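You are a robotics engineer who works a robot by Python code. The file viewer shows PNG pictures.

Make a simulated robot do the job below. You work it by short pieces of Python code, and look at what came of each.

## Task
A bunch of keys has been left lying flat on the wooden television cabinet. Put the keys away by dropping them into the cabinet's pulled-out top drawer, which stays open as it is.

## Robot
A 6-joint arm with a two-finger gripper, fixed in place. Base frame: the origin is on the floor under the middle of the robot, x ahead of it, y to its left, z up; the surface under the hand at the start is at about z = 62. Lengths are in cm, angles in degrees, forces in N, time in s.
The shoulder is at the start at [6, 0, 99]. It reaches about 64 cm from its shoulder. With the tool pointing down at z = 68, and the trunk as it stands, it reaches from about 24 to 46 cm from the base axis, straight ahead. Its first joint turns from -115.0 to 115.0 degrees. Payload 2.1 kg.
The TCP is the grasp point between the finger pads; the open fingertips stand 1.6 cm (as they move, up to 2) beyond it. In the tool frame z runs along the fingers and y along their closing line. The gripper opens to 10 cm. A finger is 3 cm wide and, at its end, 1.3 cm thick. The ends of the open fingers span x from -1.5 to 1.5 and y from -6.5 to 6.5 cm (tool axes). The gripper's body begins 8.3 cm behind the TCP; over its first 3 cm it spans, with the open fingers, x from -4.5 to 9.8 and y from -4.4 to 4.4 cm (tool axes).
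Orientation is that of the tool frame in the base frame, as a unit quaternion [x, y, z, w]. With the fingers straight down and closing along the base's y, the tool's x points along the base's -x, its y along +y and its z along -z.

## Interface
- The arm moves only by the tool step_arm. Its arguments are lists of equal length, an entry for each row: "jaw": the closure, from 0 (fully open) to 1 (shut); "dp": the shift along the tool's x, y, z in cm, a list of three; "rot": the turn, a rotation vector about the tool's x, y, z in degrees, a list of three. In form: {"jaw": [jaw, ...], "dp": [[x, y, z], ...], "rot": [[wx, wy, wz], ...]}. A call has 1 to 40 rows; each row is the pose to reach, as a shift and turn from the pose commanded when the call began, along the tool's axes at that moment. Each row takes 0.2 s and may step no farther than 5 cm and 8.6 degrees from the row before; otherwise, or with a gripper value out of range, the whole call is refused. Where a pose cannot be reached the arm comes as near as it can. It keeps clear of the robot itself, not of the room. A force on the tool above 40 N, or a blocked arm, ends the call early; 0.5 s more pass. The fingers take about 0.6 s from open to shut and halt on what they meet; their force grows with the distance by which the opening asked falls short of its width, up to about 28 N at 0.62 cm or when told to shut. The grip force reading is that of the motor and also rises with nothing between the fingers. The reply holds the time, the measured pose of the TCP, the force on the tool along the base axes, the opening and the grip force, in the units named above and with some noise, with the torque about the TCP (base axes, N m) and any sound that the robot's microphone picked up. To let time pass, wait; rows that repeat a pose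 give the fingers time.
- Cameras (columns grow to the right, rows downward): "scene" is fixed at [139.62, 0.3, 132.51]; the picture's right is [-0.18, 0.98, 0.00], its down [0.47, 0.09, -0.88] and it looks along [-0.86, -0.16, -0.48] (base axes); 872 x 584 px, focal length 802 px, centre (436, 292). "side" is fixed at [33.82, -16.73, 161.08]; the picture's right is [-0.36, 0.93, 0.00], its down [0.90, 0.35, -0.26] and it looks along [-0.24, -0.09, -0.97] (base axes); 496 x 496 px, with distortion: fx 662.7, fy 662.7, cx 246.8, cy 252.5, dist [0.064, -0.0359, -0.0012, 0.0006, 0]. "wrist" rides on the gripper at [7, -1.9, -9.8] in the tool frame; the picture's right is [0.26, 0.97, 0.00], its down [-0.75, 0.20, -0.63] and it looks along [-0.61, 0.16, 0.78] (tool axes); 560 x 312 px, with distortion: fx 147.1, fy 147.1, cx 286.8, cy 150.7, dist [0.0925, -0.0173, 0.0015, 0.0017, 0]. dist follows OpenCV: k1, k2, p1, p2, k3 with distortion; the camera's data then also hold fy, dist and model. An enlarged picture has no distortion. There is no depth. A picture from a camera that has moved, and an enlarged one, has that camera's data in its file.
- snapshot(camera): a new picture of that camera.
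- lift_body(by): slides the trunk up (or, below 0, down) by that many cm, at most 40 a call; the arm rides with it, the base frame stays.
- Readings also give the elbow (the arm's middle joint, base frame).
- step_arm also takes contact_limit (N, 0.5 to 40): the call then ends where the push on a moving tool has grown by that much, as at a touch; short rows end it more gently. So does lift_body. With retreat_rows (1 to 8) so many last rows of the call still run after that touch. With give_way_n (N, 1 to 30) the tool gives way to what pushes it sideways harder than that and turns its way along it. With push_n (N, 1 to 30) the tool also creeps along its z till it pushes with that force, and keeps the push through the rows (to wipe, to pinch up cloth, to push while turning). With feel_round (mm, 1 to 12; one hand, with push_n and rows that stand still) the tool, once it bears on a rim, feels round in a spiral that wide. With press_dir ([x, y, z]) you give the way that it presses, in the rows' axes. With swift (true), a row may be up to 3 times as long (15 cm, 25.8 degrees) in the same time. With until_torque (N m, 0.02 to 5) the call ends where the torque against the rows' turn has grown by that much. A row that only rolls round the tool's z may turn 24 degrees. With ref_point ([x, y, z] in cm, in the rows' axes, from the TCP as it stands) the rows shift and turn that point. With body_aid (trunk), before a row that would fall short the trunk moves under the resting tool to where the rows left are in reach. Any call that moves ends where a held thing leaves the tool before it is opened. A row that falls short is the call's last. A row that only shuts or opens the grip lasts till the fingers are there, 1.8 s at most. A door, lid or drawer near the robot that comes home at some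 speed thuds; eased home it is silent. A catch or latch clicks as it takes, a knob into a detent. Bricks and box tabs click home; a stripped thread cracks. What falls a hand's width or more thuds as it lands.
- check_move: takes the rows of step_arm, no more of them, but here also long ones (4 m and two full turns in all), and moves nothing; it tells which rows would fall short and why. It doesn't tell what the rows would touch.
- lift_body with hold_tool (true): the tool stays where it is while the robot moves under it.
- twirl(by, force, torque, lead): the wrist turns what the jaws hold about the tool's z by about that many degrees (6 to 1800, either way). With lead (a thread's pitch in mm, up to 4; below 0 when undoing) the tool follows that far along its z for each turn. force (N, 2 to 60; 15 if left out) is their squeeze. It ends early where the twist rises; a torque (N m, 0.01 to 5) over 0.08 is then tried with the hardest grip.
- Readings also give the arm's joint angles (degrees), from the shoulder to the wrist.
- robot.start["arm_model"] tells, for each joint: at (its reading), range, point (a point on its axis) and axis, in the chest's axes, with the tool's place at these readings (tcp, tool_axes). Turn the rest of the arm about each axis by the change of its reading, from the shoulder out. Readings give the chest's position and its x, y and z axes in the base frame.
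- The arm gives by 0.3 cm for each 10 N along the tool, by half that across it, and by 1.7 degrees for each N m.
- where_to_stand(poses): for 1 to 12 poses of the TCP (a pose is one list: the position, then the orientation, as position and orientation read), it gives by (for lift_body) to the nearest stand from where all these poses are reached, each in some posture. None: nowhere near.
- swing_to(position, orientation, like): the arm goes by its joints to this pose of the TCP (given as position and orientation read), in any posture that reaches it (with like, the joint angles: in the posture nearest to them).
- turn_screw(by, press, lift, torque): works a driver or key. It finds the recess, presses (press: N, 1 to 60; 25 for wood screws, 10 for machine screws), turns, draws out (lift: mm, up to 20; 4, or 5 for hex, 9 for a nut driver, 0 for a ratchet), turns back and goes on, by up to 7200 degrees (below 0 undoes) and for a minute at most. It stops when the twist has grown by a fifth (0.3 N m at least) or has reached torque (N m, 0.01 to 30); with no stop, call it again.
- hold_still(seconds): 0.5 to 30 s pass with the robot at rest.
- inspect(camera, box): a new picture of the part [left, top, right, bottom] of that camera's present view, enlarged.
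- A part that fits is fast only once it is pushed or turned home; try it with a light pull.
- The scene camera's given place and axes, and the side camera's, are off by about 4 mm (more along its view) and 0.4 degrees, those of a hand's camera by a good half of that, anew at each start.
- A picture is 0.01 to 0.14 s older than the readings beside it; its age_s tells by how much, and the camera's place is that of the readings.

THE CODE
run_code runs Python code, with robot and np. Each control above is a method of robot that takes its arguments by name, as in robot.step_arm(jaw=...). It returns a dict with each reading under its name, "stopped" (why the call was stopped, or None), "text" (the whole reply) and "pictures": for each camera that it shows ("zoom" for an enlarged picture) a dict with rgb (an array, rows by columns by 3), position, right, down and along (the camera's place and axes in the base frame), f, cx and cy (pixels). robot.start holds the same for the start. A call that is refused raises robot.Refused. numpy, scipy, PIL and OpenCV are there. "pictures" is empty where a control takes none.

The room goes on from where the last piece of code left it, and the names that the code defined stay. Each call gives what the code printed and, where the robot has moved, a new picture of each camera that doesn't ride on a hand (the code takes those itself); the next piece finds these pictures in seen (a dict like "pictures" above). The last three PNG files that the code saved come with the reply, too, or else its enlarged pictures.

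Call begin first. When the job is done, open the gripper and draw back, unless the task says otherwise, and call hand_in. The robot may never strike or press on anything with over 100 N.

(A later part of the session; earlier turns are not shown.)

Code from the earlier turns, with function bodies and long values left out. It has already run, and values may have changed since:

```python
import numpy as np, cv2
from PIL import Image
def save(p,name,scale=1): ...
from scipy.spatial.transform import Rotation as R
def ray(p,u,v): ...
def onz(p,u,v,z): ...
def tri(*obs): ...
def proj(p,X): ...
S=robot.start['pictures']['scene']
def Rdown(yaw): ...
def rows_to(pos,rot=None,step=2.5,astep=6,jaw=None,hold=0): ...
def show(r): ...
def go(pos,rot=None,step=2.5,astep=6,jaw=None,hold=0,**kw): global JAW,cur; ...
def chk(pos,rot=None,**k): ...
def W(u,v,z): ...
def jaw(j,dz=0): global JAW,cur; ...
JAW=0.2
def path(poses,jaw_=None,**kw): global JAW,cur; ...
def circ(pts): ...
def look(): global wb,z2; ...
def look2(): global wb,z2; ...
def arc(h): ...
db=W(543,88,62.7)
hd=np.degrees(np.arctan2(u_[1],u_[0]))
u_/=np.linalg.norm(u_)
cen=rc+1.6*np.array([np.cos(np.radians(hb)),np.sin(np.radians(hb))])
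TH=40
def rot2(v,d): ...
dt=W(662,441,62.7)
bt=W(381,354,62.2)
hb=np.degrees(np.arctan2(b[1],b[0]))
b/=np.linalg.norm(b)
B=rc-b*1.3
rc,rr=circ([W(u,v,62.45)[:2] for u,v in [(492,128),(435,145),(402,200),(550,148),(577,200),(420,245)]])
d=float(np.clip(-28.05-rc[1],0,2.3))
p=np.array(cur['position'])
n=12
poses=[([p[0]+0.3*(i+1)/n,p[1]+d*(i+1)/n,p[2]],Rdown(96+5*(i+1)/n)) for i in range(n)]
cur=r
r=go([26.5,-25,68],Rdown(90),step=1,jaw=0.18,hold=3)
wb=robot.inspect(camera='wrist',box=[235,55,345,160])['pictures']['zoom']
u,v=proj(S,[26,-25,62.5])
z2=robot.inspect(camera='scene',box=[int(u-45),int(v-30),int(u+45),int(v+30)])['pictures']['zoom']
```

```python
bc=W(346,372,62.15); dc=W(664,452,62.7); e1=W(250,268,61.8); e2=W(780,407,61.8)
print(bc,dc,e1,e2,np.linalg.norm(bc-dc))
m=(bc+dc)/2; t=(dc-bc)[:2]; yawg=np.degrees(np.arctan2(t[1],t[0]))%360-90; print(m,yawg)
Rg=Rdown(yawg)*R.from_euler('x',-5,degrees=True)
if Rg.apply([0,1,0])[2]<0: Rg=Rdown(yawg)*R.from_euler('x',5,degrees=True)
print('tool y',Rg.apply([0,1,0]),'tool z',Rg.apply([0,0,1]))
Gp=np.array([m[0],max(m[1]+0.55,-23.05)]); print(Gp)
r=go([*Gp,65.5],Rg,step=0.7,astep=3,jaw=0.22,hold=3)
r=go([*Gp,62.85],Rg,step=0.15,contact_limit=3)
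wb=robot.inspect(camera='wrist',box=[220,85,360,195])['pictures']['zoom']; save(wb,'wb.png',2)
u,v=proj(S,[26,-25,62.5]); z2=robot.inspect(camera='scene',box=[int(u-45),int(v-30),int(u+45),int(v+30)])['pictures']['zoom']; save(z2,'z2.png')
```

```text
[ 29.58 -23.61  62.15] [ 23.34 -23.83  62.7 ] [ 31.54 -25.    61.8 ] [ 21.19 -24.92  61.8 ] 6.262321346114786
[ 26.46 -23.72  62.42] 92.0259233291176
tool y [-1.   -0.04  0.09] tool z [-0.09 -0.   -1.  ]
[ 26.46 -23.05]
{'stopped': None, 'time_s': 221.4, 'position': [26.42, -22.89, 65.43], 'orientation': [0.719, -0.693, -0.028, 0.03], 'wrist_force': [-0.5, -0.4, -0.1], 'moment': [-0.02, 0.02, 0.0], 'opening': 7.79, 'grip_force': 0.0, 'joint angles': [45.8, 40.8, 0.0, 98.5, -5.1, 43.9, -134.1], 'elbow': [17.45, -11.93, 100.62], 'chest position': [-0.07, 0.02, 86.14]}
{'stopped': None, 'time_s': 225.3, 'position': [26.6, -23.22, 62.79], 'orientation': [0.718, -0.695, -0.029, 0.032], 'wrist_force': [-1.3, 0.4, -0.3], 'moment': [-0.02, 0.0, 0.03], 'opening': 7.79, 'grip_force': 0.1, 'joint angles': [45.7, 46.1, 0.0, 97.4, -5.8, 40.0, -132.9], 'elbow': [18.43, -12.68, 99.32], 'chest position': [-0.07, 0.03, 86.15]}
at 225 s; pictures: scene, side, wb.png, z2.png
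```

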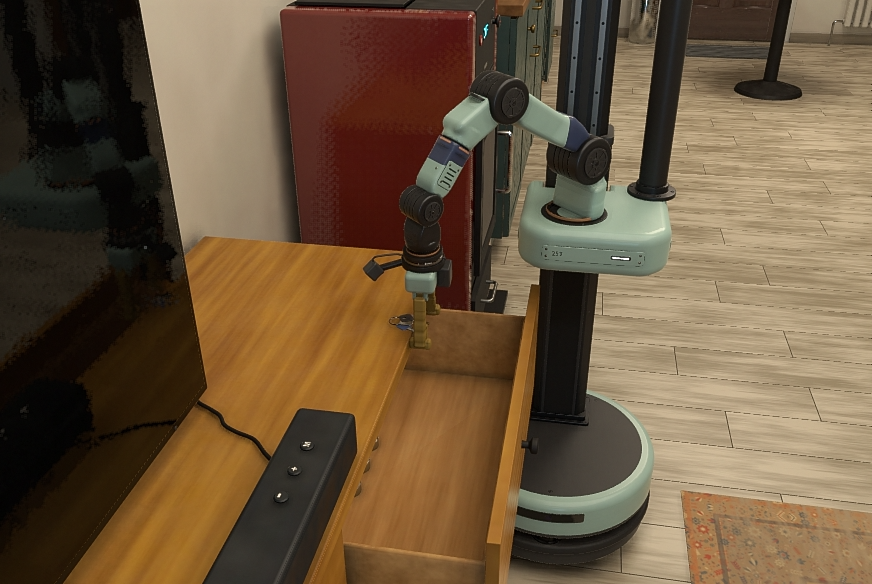

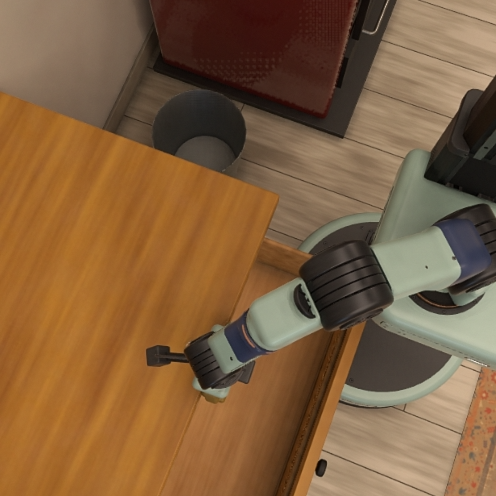

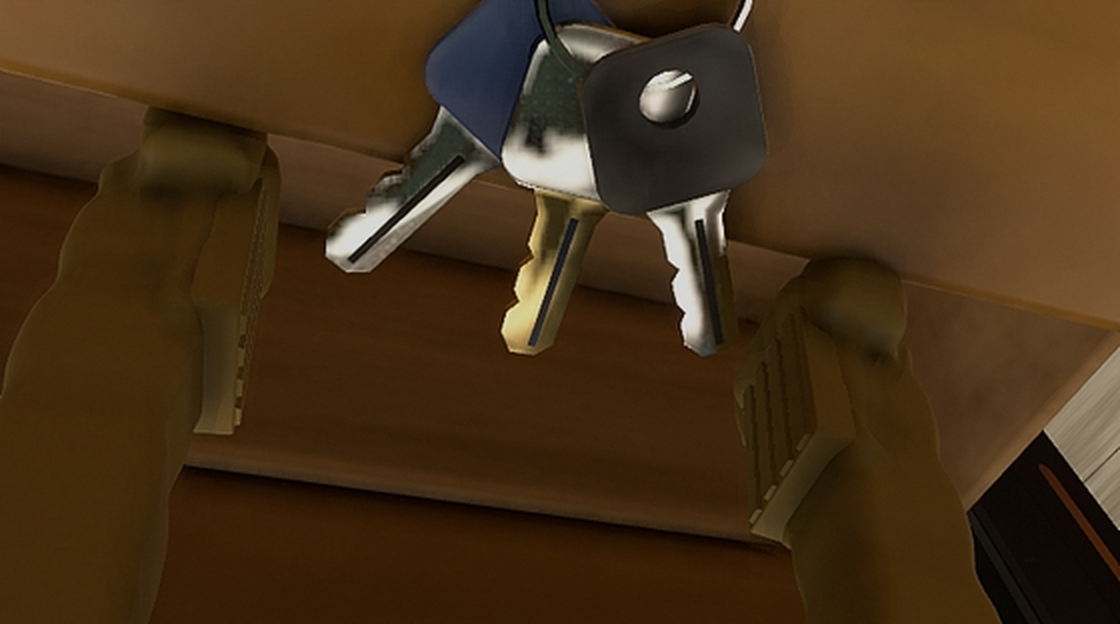

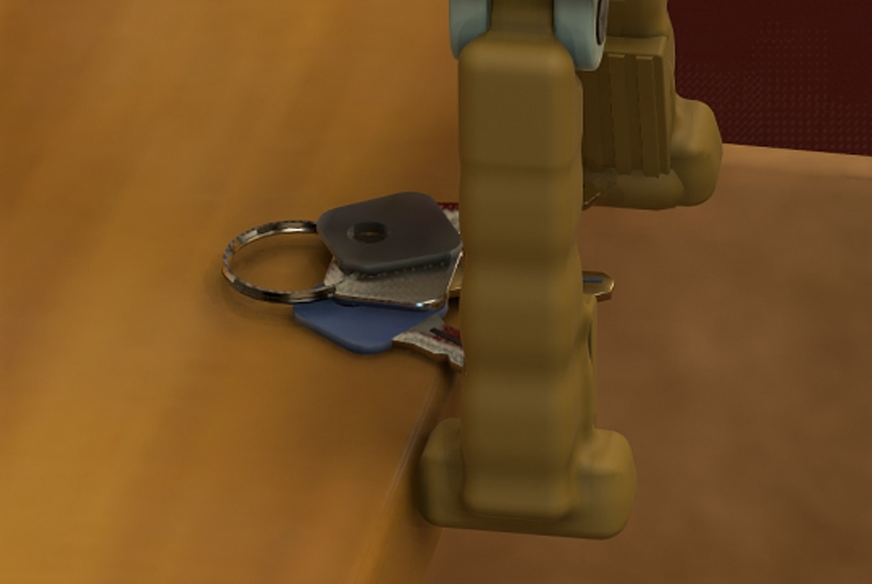

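```python
Rt=R.from_quat(cur['orientation']); p0=np.array(cur['position'])
b_=Rt.inv().apply(W(325,250,62.15)-p0); d_=Rt.inv().apply(W(737,335,62.7)-p0); print(b_,d_)
dy=float(np.clip((b_[1]+d_[1])/2,-0.3,0.3))
r=robot.step_arm(jaw=[JAW]*2,dp=[[0,dy,0]]*2,rot=[[0,0,0]]*2); cur=r; show(r)
r=jaw(0.30)
r=jaw(0.345)
wb=robot.inspect(camera='wrist',box=[220,85,360,195])['pictures']['zoom']; save(wb,'wb0.png',2)
r=jaw(0.395)
r=robot.hold_still(seconds=0.6); cur=r; show(r)
wb=robot.inspect(camera='wrist',box=[220,85,360,195])['pictures']['zoom']; save(wb,'wb.png',2)
u,v=proj(S,[26,-25,62.5]); z2=robot.inspect(camera='scene',box=[int(u-45),int(v-30),int(u+45),int(v+30)])['pictures']['zoom']; save(z2,'z2.png')
```

```text
[ 0.17 -3.25  0.36] [0.27 2.91 0.34]
{'stopped': None, 'time_s': 225.7, 'position': [26.83, -23.08, 62.88], 'orientation': [0.718, -0.695, -0.03, 0.032], 'wrist_force': [-1.4, -0.6, 0.0], 'moment': [0.0, 0.02, -0.03], 'opening': 7.79, 'grip_force': 0.0, 'joint angles': [45.4, 46.4, 0.0, 96.9, -5.8, 40.3, -132.7], 'elbow': [18.71, -12.49, 99.33], 'chest position': [-0.06, 0.02, 86.14]}
0.3 {'stopped': None, 'position': [26.84, -23.12, 62.87], 'wrist_force': [0.0, 0.1, -0.2], 'opening': 7.02, 'grip_force': 0.0}
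0.345 {'stopped': None, 'position': [26.84, -23.12, 62.87], 'wrist_force': [-0.3, 0.5, -0.3], 'opening': 6.52, 'grip_force': 0.0}
0.395 {'stopped': None, 'position': [26.84, -23.12, 62.86], 'wrist_force': [0.8, 0.2, 0.1], 'opening': 6.21, 'grip_force': 3.8}
{'stopped': None, 'time_s': 228.3, 'position': [26.84, -23.12, 62.86], 'orientation': [0.717, -0.695, -0.032, 0.031], 'wrist_force': [-0.7, 0.3, 0.2], 'moment': [0.01, 0.04, -0.04], 'opening': 6.21, 'grip_force': 3.5, 'joint angles': [45.6, 46.7, 0.0, 96.4, -5.5, 40.8, -133.1], 'elbow': [18.38, -12.96, 99.02], 'chest position': [-0.07, 0.02, 86.14]}
at 228 s; pictures: scene, side, wb0.png, wb.png, z2.png
```

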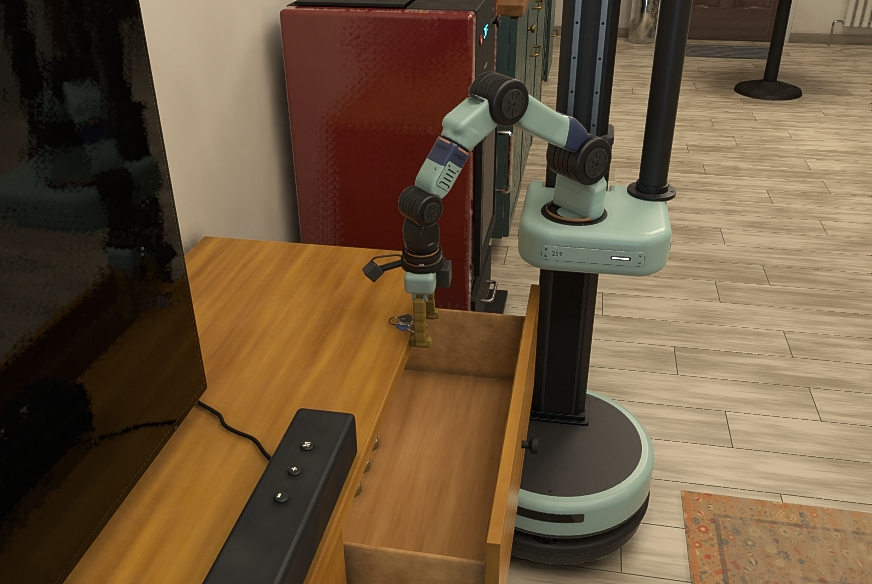

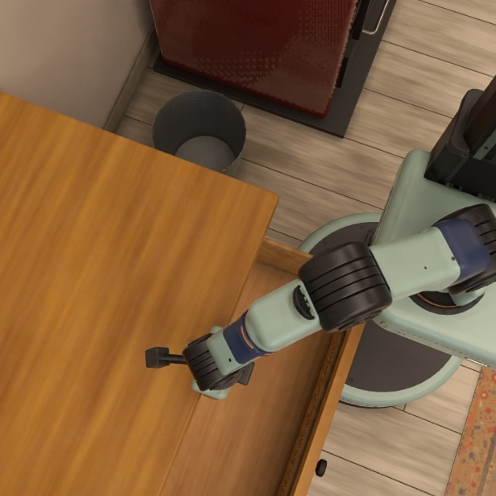

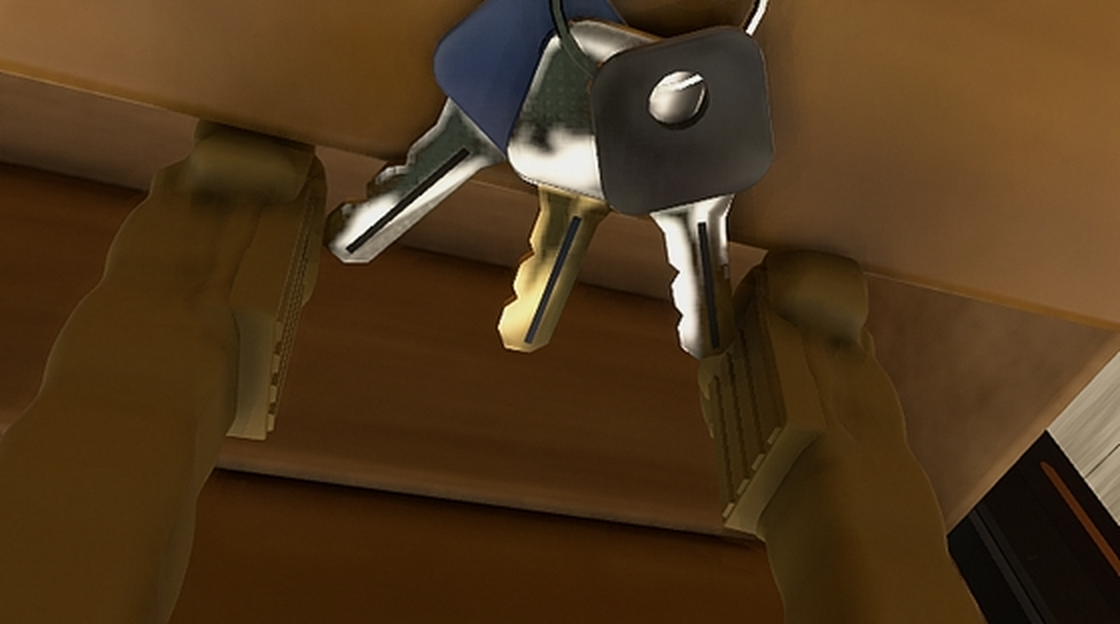

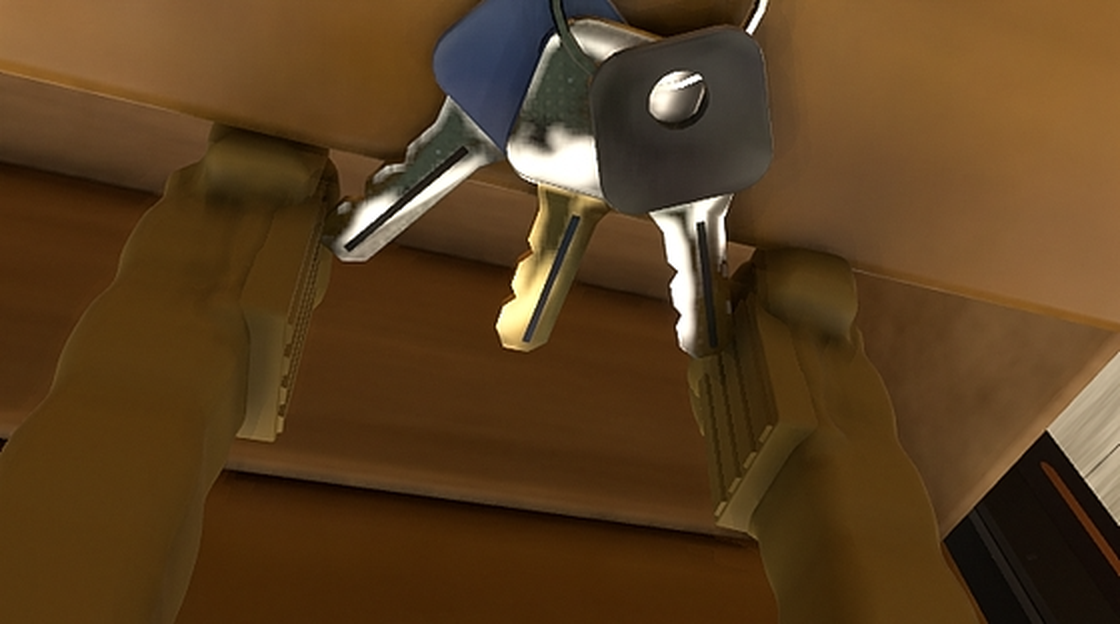

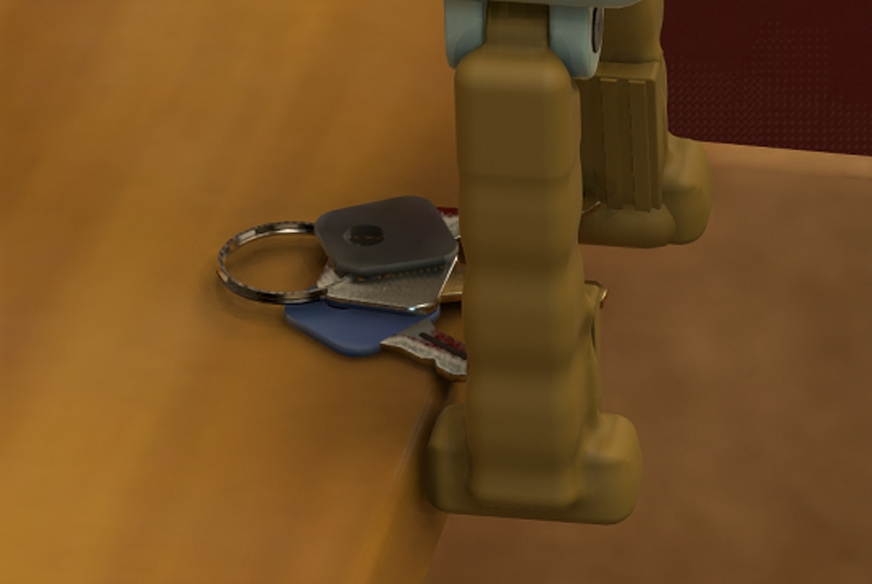

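```python
r=jaw(0.44)
r=robot.hold_still(seconds=0.8); cur=r; show(r)
wb=robot.inspect(camera='wrist',box=[220,65,360,185])['pictures']['zoom']; save(wb,'wb0.png',2)
p=np.array(cur['position'])
r=go(p+[0,0,1.5],None,step=0.2,hold=3)
wb=robot.inspect(camera='wrist',box=[220,65,360,185])['pictures']['zoom']; save(wb,'wb.png',2)
u,v=proj(S,[26,-25,63]); z2=robot.inspect(camera='scene',box=[int(u-45),int(v-30),int(u+45),int(v+30)])['pictures']['zoom']; save(z2,'z2.png')
```

```text
0.44 {'stopped': None, 'position': [26.84, -23.12, 62.86], 'wrist_force': [-0.3, 0.8, -0.1], 'opening': 6.21, 'grip_force': 16.8}
{'stopped': None, 'time_s': 230.3, 'position': [26.84, -23.12, 62.86], 'orientation': [0.718, -0.695, -0.033, 0.031], 'wrist_force': [-1.6, 0.6, -0.2], 'moment': [-0.03, -0.03, -0.04], 'opening': 6.21, 'grip_force': 17.0, 'joint angles': [45.6, 46.7, 0.0, 96.4, -5.6, 40.8, -133.0], 'elbow': [18.38, -12.96, 99.02], 'chest position': [-0.07, 0.02, 86.14]}
{'stopped': None, 'time_s': 232.6, 'position': [26.62, -23.21, 64.29], 'orientation': [0.718, -0.695, -0.033, 0.031], 'wrist_force': [-0.6, 0.0, -0.4], 'moment': [0.0, 0.01, 0.0], 'opening': 6.21, 'grip_force': 16.6, 'joint angles': [45.7, 43.9, 0.0, 96.4, -5.3, 43.5, -133.6], 'elbow': [18.06, -12.37, 100.07], 'chest position': [-0.07, 0.01, 86.14]}
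at 233 s; pictures: scene, side, wb0.png, wb.png, z2.png
```

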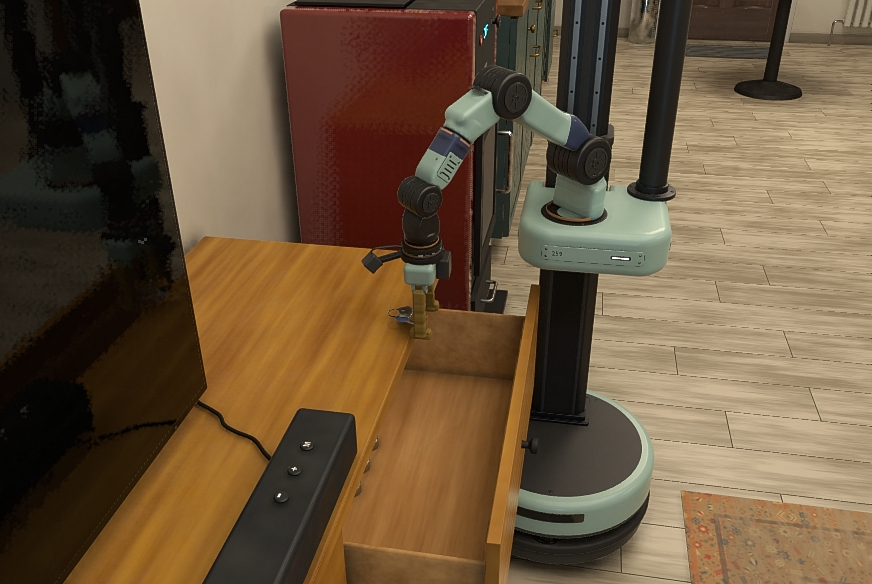

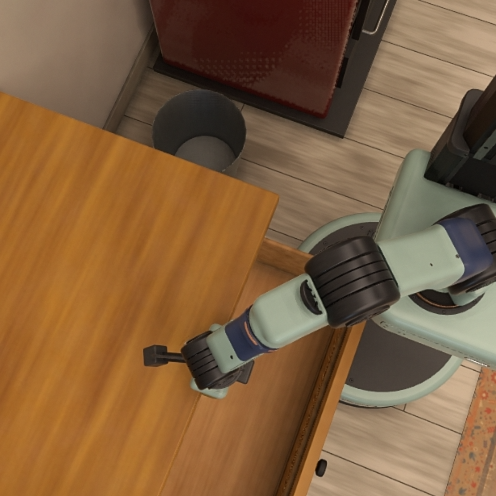

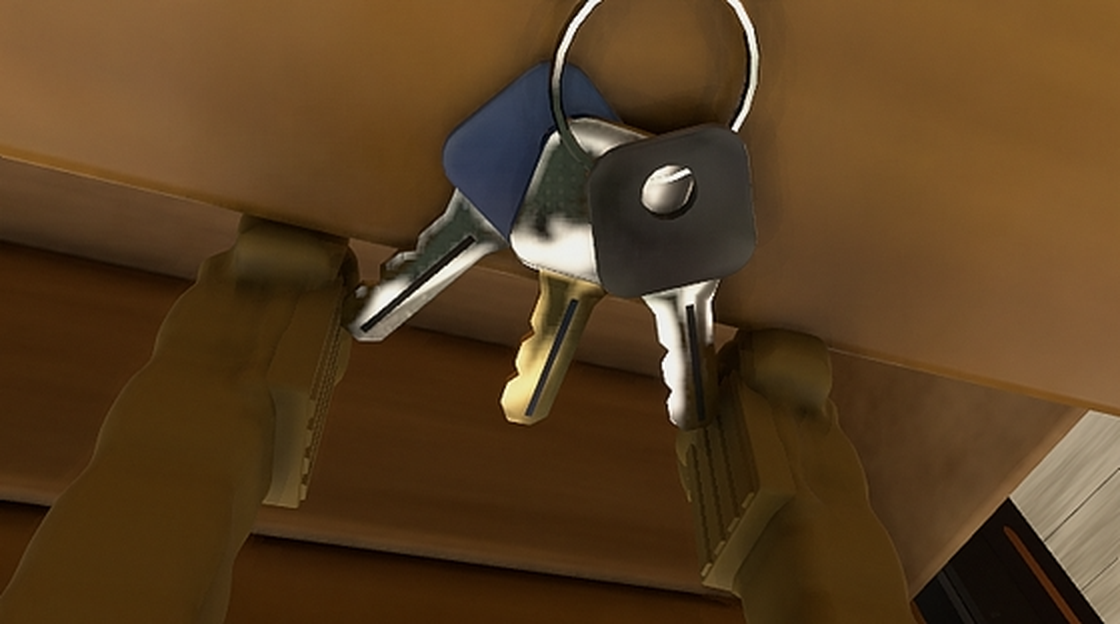

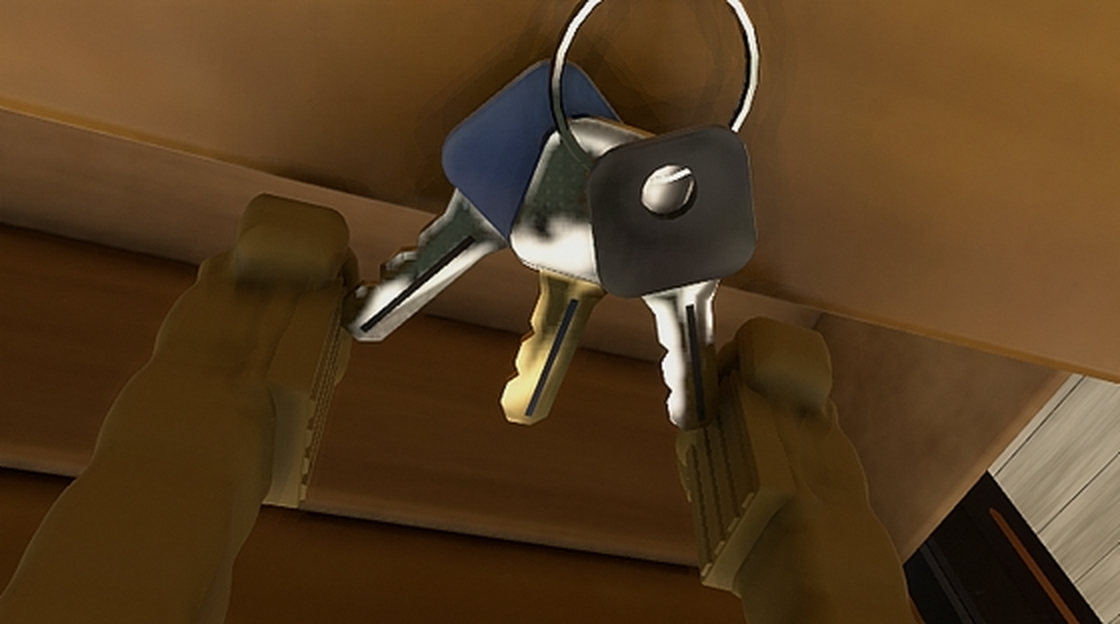

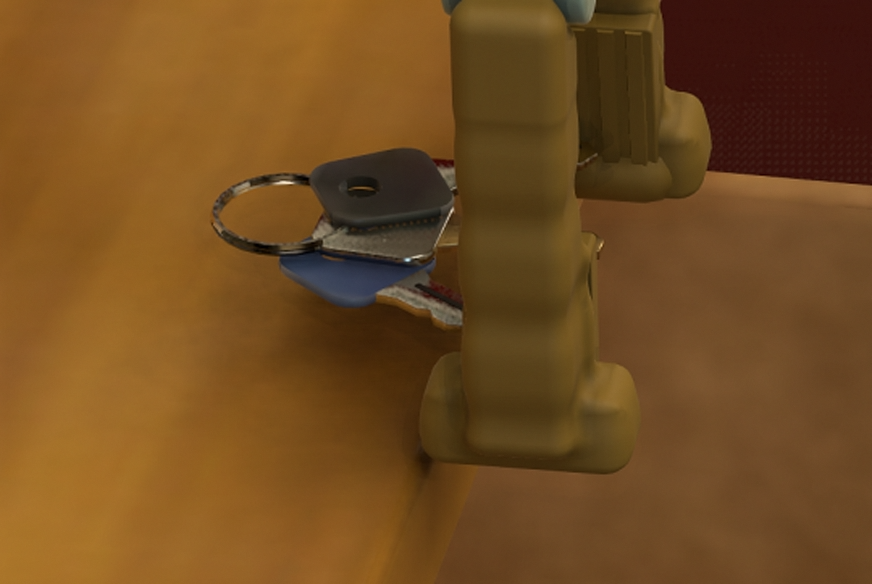

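```python
p=np.array(cur['position'])
r=go(p+[0,1.5,2],None,step=0.6)
r=go([31,-16.6,66],Rdown(0),step=0.6,astep=4,hold=2)
chk([31,-16.6,40.5],Rdown(0))
w=robot.snapshot(camera='wrist')['pictures']['wrist']; save(w,'w.png',2)
```

```text
{'stopped': None, 'time_s': 234.0, 'position': [26.66, -21.62, 66.37], 'orientation': [0.718, -0.695, -0.033, 0.031], 'wrist_force': [-0.3, 0.8, -0.3], 'moment': [0.03, 0.03, -0.03], 'opening': 6.21, 'grip_force': 16.5, 'joint angles': [43.7, 38.1, 0.0, 101.0, -5.0, 44.8, -131.9], 'elbow': [17.47, -10.73, 101.58], 'chest position': [-0.06, 0.02, 86.14]}
{'stopped': None, 'time_s': 239.1, 'position': [31.08, -16.69, 65.97], 'orientation': [-0.002, 1.0, 0.001, -0.003], 'wrist_force': [-0.5, -0.3, -0.2], 'moment': [0.0, 0.01, -0.01], 'opening': 6.21, 'grip_force': 16.3, 'joint angles': [33.4, 36.5, 0.0, 105.4, -0.1, 38.3, -33.6], 'elbow': [19.01, -8.73, 102.12], 'chest position': [-0.07, 0.01, 86.14]}
every row is in reach
at 239 s; pictures: scene, side, w.png
```

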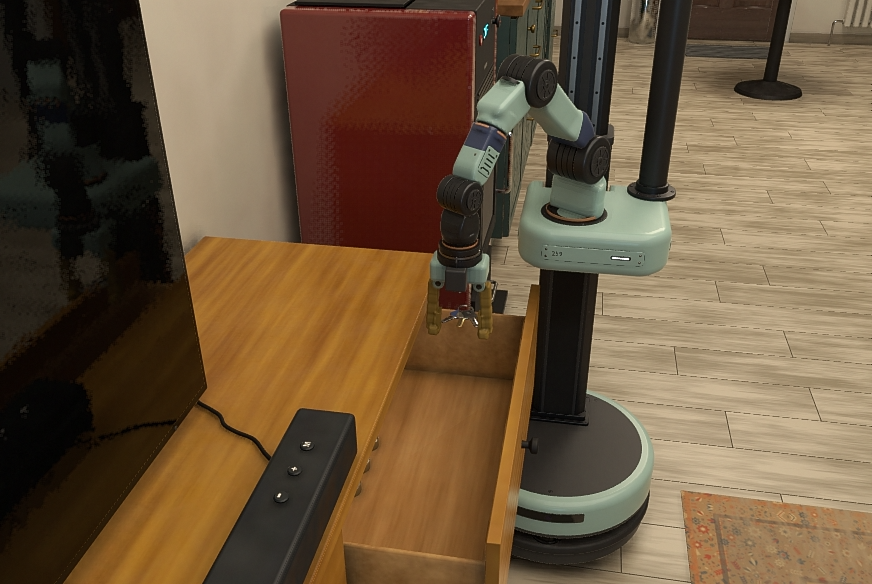

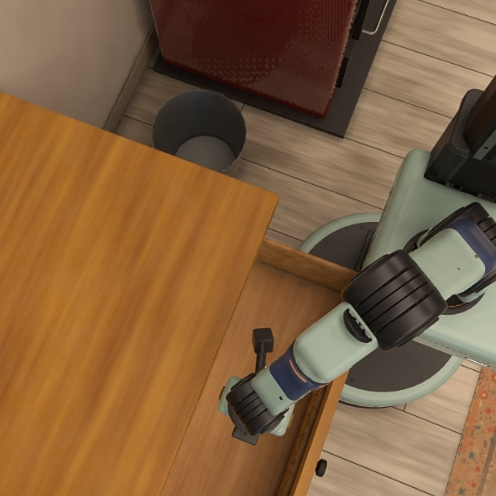

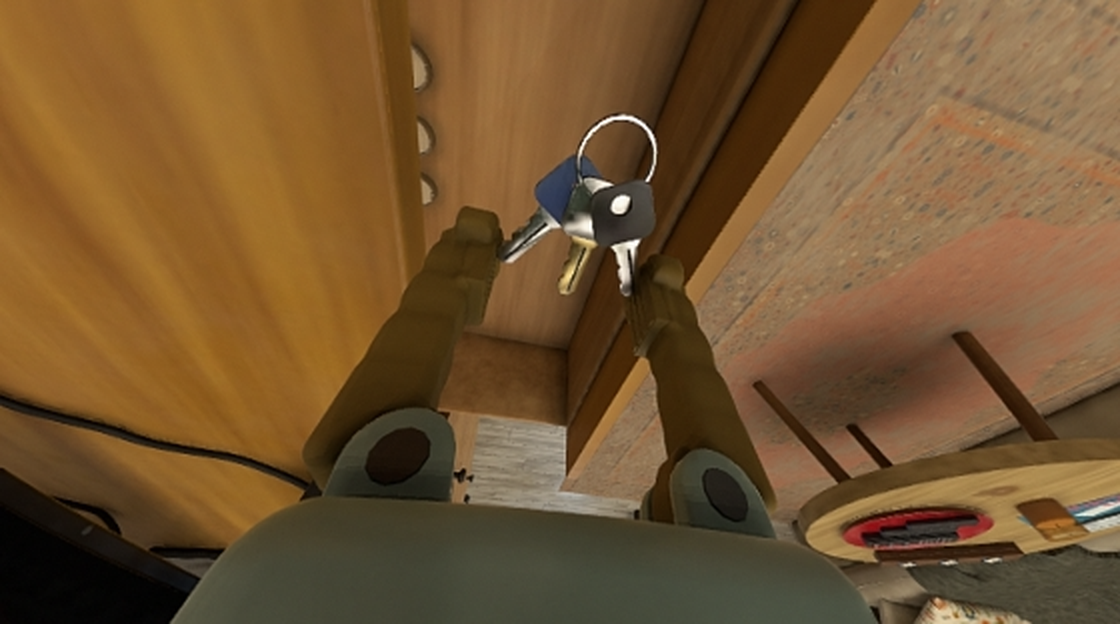

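```python
r=go([31,-16.6,50],Rdown(0),step=0.5,contact_limit=5)
w=robot.snapshot(camera='wrist')['pictures']['wrist']; save(w,'w.png',2)
```

```text
{'stopped': None, 'time_s': 245.9, 'position': [31.05, -16.79, 49.95], 'orientation': [0.0, 1.0, -0.001, 0.001], 'wrist_force': [0.1, -1.0, -1.3], 'moment': [0.0, 0.01, 0.0], 'opening': 6.21, 'grip_force': 17.0, 'joint angles': [33.6, 71.0, 0.0, 93.1, -0.2, 15.8, -33.4], 'elbow': [24.06, -12.02, 90.35], 'chest position': [-0.06, 0.02, 86.14]}
at 246 s; pictures: scene, side, w.png
```

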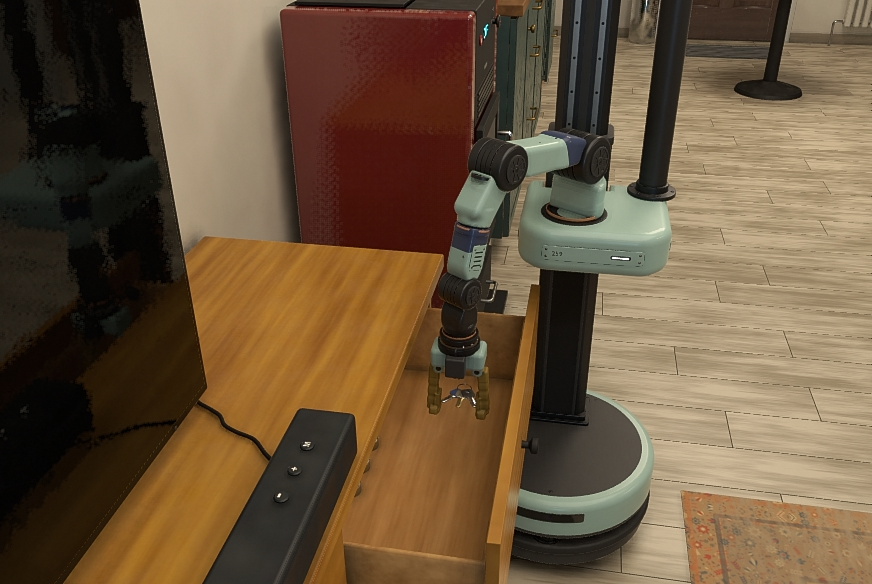

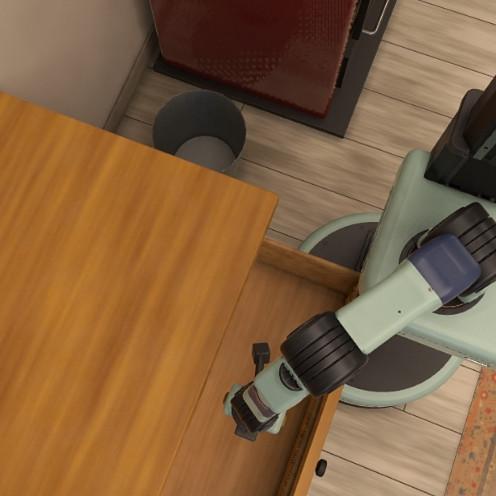

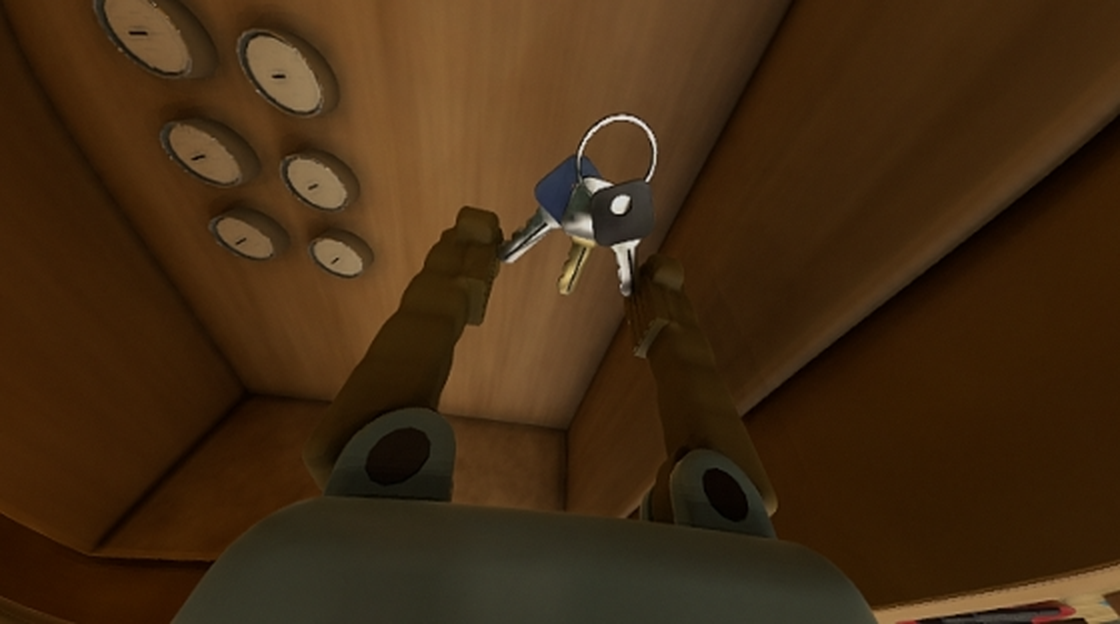

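```python
print('floor corner',tri((w,567/2,428/2),(S,513,379))[0] if False else onz(w,567/2,428/2,38.0))
r=go([31,-16.8,41.0],Rdown(0),step=0.3,contact_limit=3.5)
w=robot.snapshot(camera='wrist')['pictures']['wrist']; save(w,'w.png',2)
u,v=proj(S,[30,-17,41]); z2=robot.inspect(camera='scene',box=[int(u-75),int(v-55),int(u+75),int(v+45)])['pictures']['zoom']; save(z2,'z2.png')
```

```text
floor corner [63.76 -9.1  38.  ]
{'stopped': None, 'time_s': 252.2, 'position': [31.21, -16.49, 41.11], 'orientation': [0.0, 1.0, -0.001, 0.001], 'wrist_force': [0.2, -0.1, -1.5], 'moment': [0.0, -0.02, 0.01], 'opening': 6.21, 'grip_force': 17.2, 'joint angles': [33.4, 94.3, 0.0, 69.6, -0.2, 15.9, -33.2], 'elbow': [23.88, -11.9, 81.41], 'chest position': [-0.06, 0.02, 86.14]}
at 252 s; pictures: scene, side, w.png, z2.png
```

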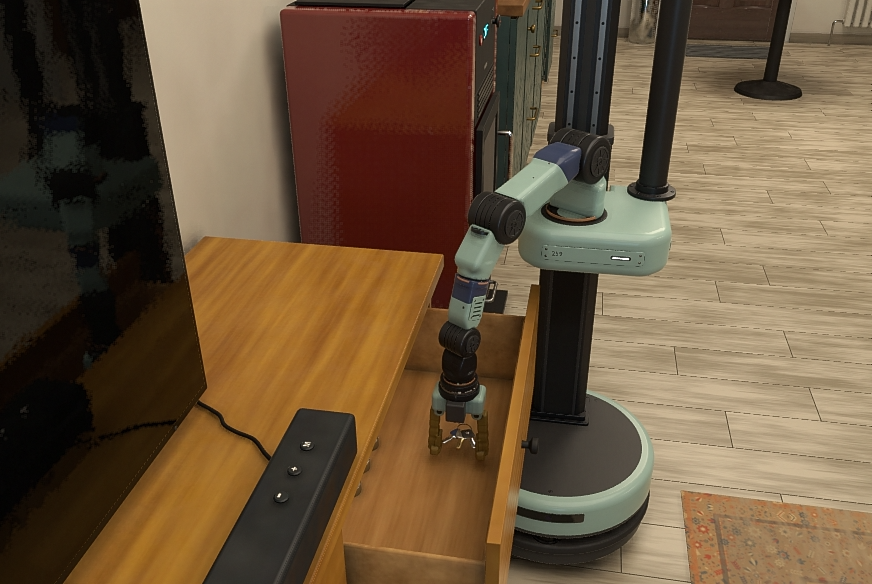

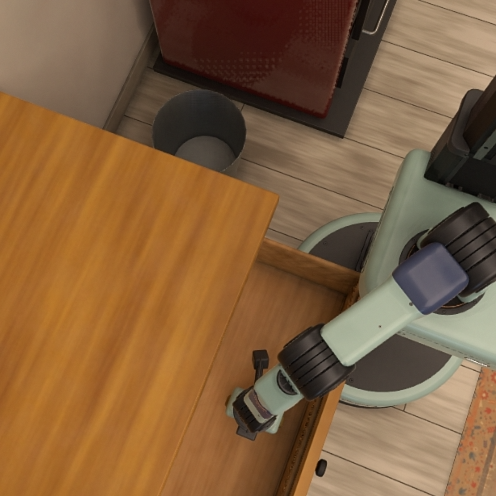

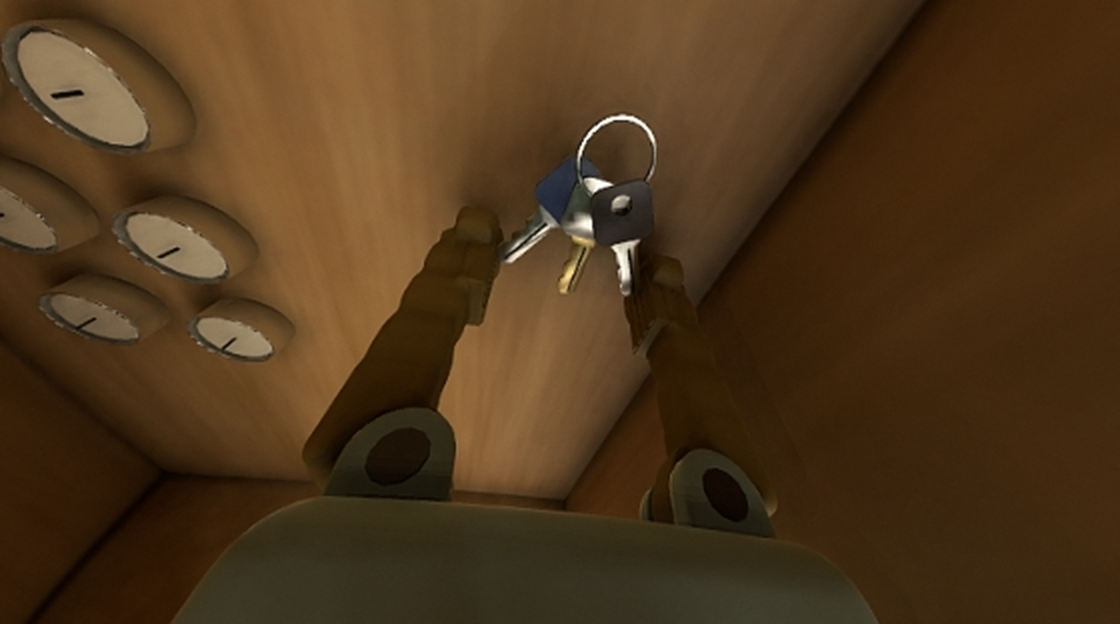

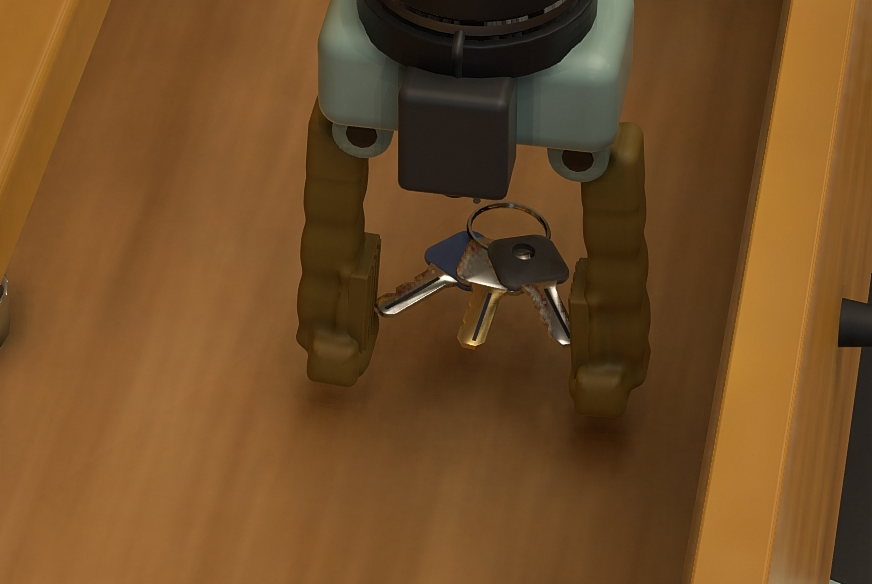

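```python
r=jaw(0.18); print(r['text'])
r=robot.hold_still(seconds=1); cur=r; show(r)
w=robot.snapshot(camera='wrist')['pictures']['wrist']; save(w,'w.png',2)
u,v=proj(S,[30,-17,41]); z2=robot.inspect(camera='scene',box=[int(u-75),int(v-55),int(u+75),int(v+45)])['pictures']['zoom']; save(z2,'z2.png')
```

```text
0.18 {'stopped': None, 'position': [31.2, -16.49, 41.11], 'wrist_force': [-0.6, -0.5, 0.6], 'opening': 8.18, 'grip_force': 0.0}
time_s: 253.0
position: [31.2, -16.49, 41.11]
orientation: [0.0, 1.0, -0.001, 0.001]
wrist_force: [-0.6, -0.5, 0.6]
mean force: [0.24, -0.11, -0.44]
moment: [0.02, 0.0, 0.01]
opening: 8.18
grip_force: 0.0
joint angles: [33.4, 94.3, 0.0, 69.6, -0.2, 15.9, -33.2]
elbow: [23.88, -11.9, 81.41]
joints allow a turn about the tool's z of: [200.0, -140.0]
trunk travel left (down, up): [-49.7, 49.3]
chest position: [-0.07, 0.02, 86.14]
chest axes: [[1.0, 0.0, 0.0], [0.0, 1.0, 0.0], [0.0, 0.0, 1.0]]
{'stopped': None, 'time_s': 254.0, 'position': [31.2, -16.49, 41.11], 'orientation': [0.0, 1.0, -0.001, 0.001], 'wrist_force': [-1.6, 0.0, 0.0], 'moment': [-0.01, -0.03, 0.0], 'opening': 8.18, 'grip_force': 0.1, 'joint angles': [33.4, 94.3, 0.0, 69.6, -0.2, 15.9, -33.2], 'elbow': [23.88, -11.9, 81.41], 'chest position': [-0.07, 0.02, 86.14]}
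at 254 s; pictures: scene, side, w.png, z2.png
```

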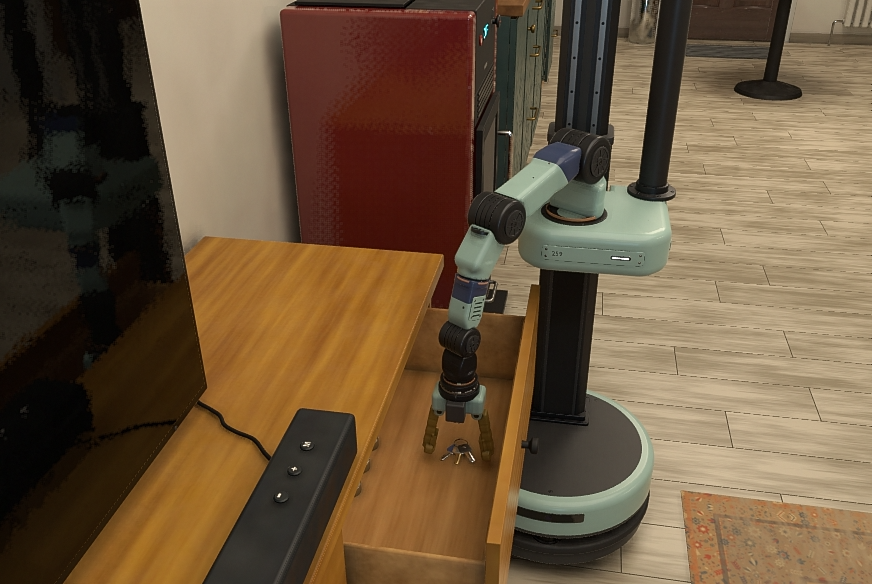

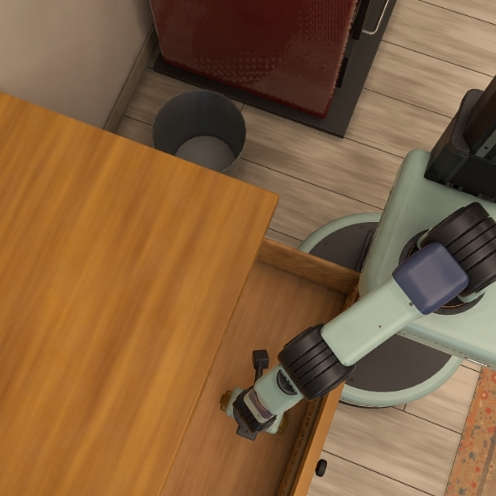

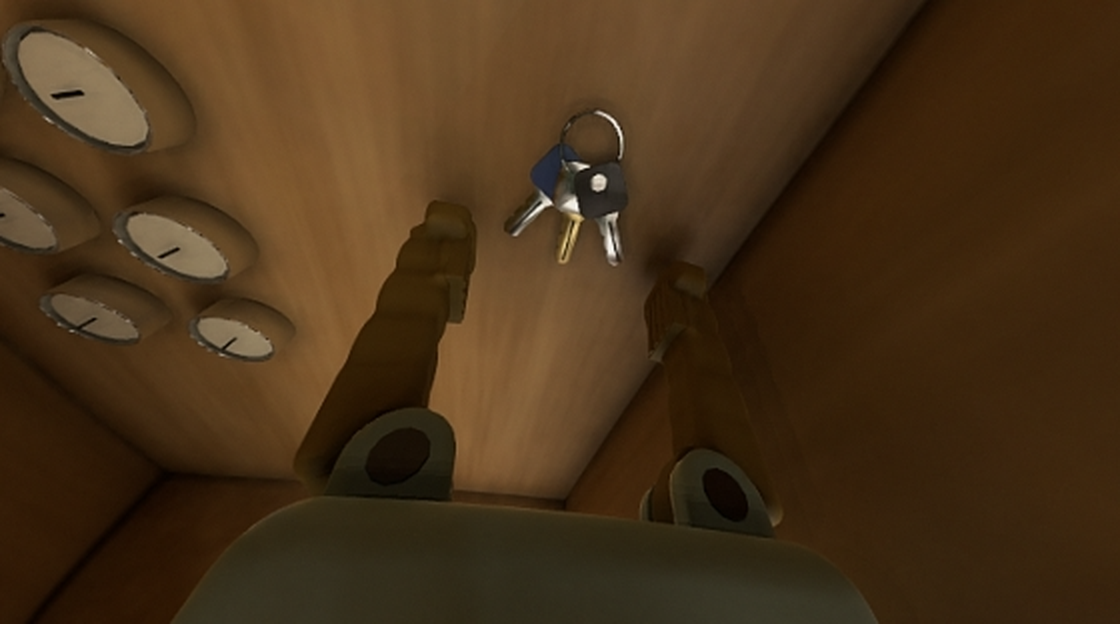

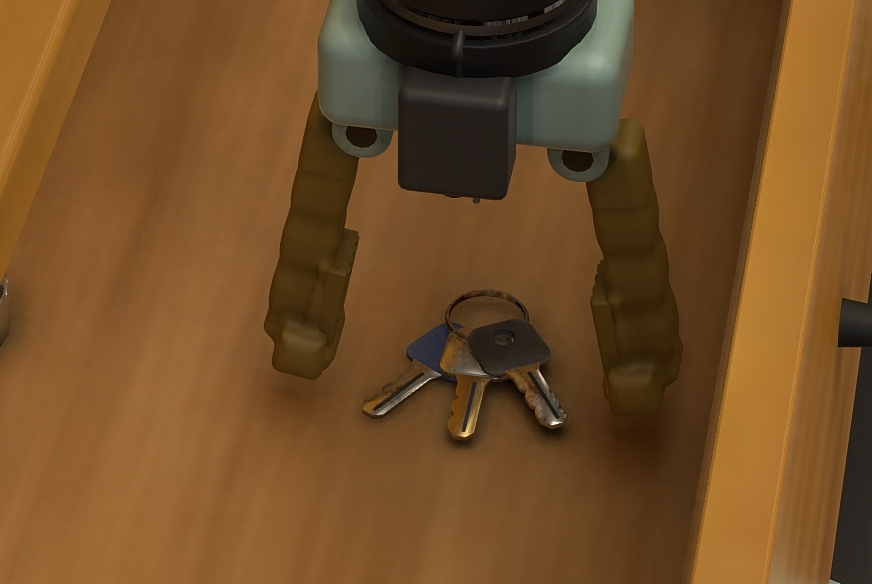

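```python
r=go([31,-16.7,56],Rdown(0),step=0.5,contact_limit=6)
assert r['stopped'] is None
r=go([31,-16.7,71],Rdown(0),step=1.5)
r=robot.lift_body(by=12.7); cur=r; show(r)
r=go([21.5,-27.4,83.7],Rdown(0),step=1.5,jaw=0.0,hold=3)
r=robot.hold_still(seconds=2); cur=r
s=robot.snapshot(camera='scene')['pictures']['scene']
df=np.abs(s['rgb'].astype(int)-S['rgb']).max(2)
Image.fromarray(np.clip(df*4,0,255).astype(np.uint8)).save('diff.png')
z=robot.inspect(camera='scene',box=[280,230,620,584])['pictures']['zoom']; save(z,'z4.png')
```

```text
{'stopped': None, 'time_s': 260.4, 'position': [30.8, -16.84, 55.92], 'orientation': [0.0, 1.0, -0.001, 0.001], 'wrist_force': [0.2, 0.5, 0.4], 'moment': [0.0, 0.02, 0.0], 'opening': 8.18, 'grip_force': 0.1, 'joint angles': [34.1, 56.8, 0.0, 102.2, -0.1, 20.8, -34.0], 'elbow': [22.44, -11.12, 95.79], 'chest position': [-0.07, 0.02, 86.14]}
{'stopped': None, 'time_s': 263.1, 'position': [31.09, -16.75, 71.1], 'orientation': [0.0, 1.0, -0.002, 0.001], 'wrist_force': [-0.3, 0.8, 0.2], 'moment': [0.01, 0.0, 0.02], 'opening': 8.18, 'grip_force': 0.0, 'joint angles': [33.8, 28.1, 0.0, 103.1, -0.1, 48.6, -33.7], 'elbow': [16.69, -7.23, 103.96], 'chest position': [-0.06, 0.02, 86.14]}
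{'stopped': None, 'time_s': 265.3, 'position': [31.12, -16.8, 83.75], 'orientation': [0.0, 1.0, -0.001, 0.001], 'wrist_force': [0.1, 0.3, -0.7], 'moment': [0.02, 0.02, -0.02], 'opening': 8.18, 'grip_force': 0.1, 'joint angles': [33.7, 28.2, 0.0, 102.9, -0.1, 48.7, -33.7], 'elbow': [16.67, -7.21, 116.6], 'chest position': [0.04, 0.11, 98.99]}
{'stopped': None, 'time_s': 267.9, 'position': [21.39, -27.45, 83.5], 'orientation': [0.0, 1.0, 0.003, 0.001], 'wrist_force': [0.0, 0.6, 0.0], 'moment': [-0.02, 0.02, 0.01], 'opening': 9.96, 'grip_force': 0.1, 'joint angles': [60.8, 31.7, 0.0, 97.6, 0.2, 51.1, -60.9], 'elbow': [12.77, -12.29, 115.93], 'chest position': [0.04, 0.1, 98.99]}
at 270 s; pictures: scene, side, diff.png, z4.png
```

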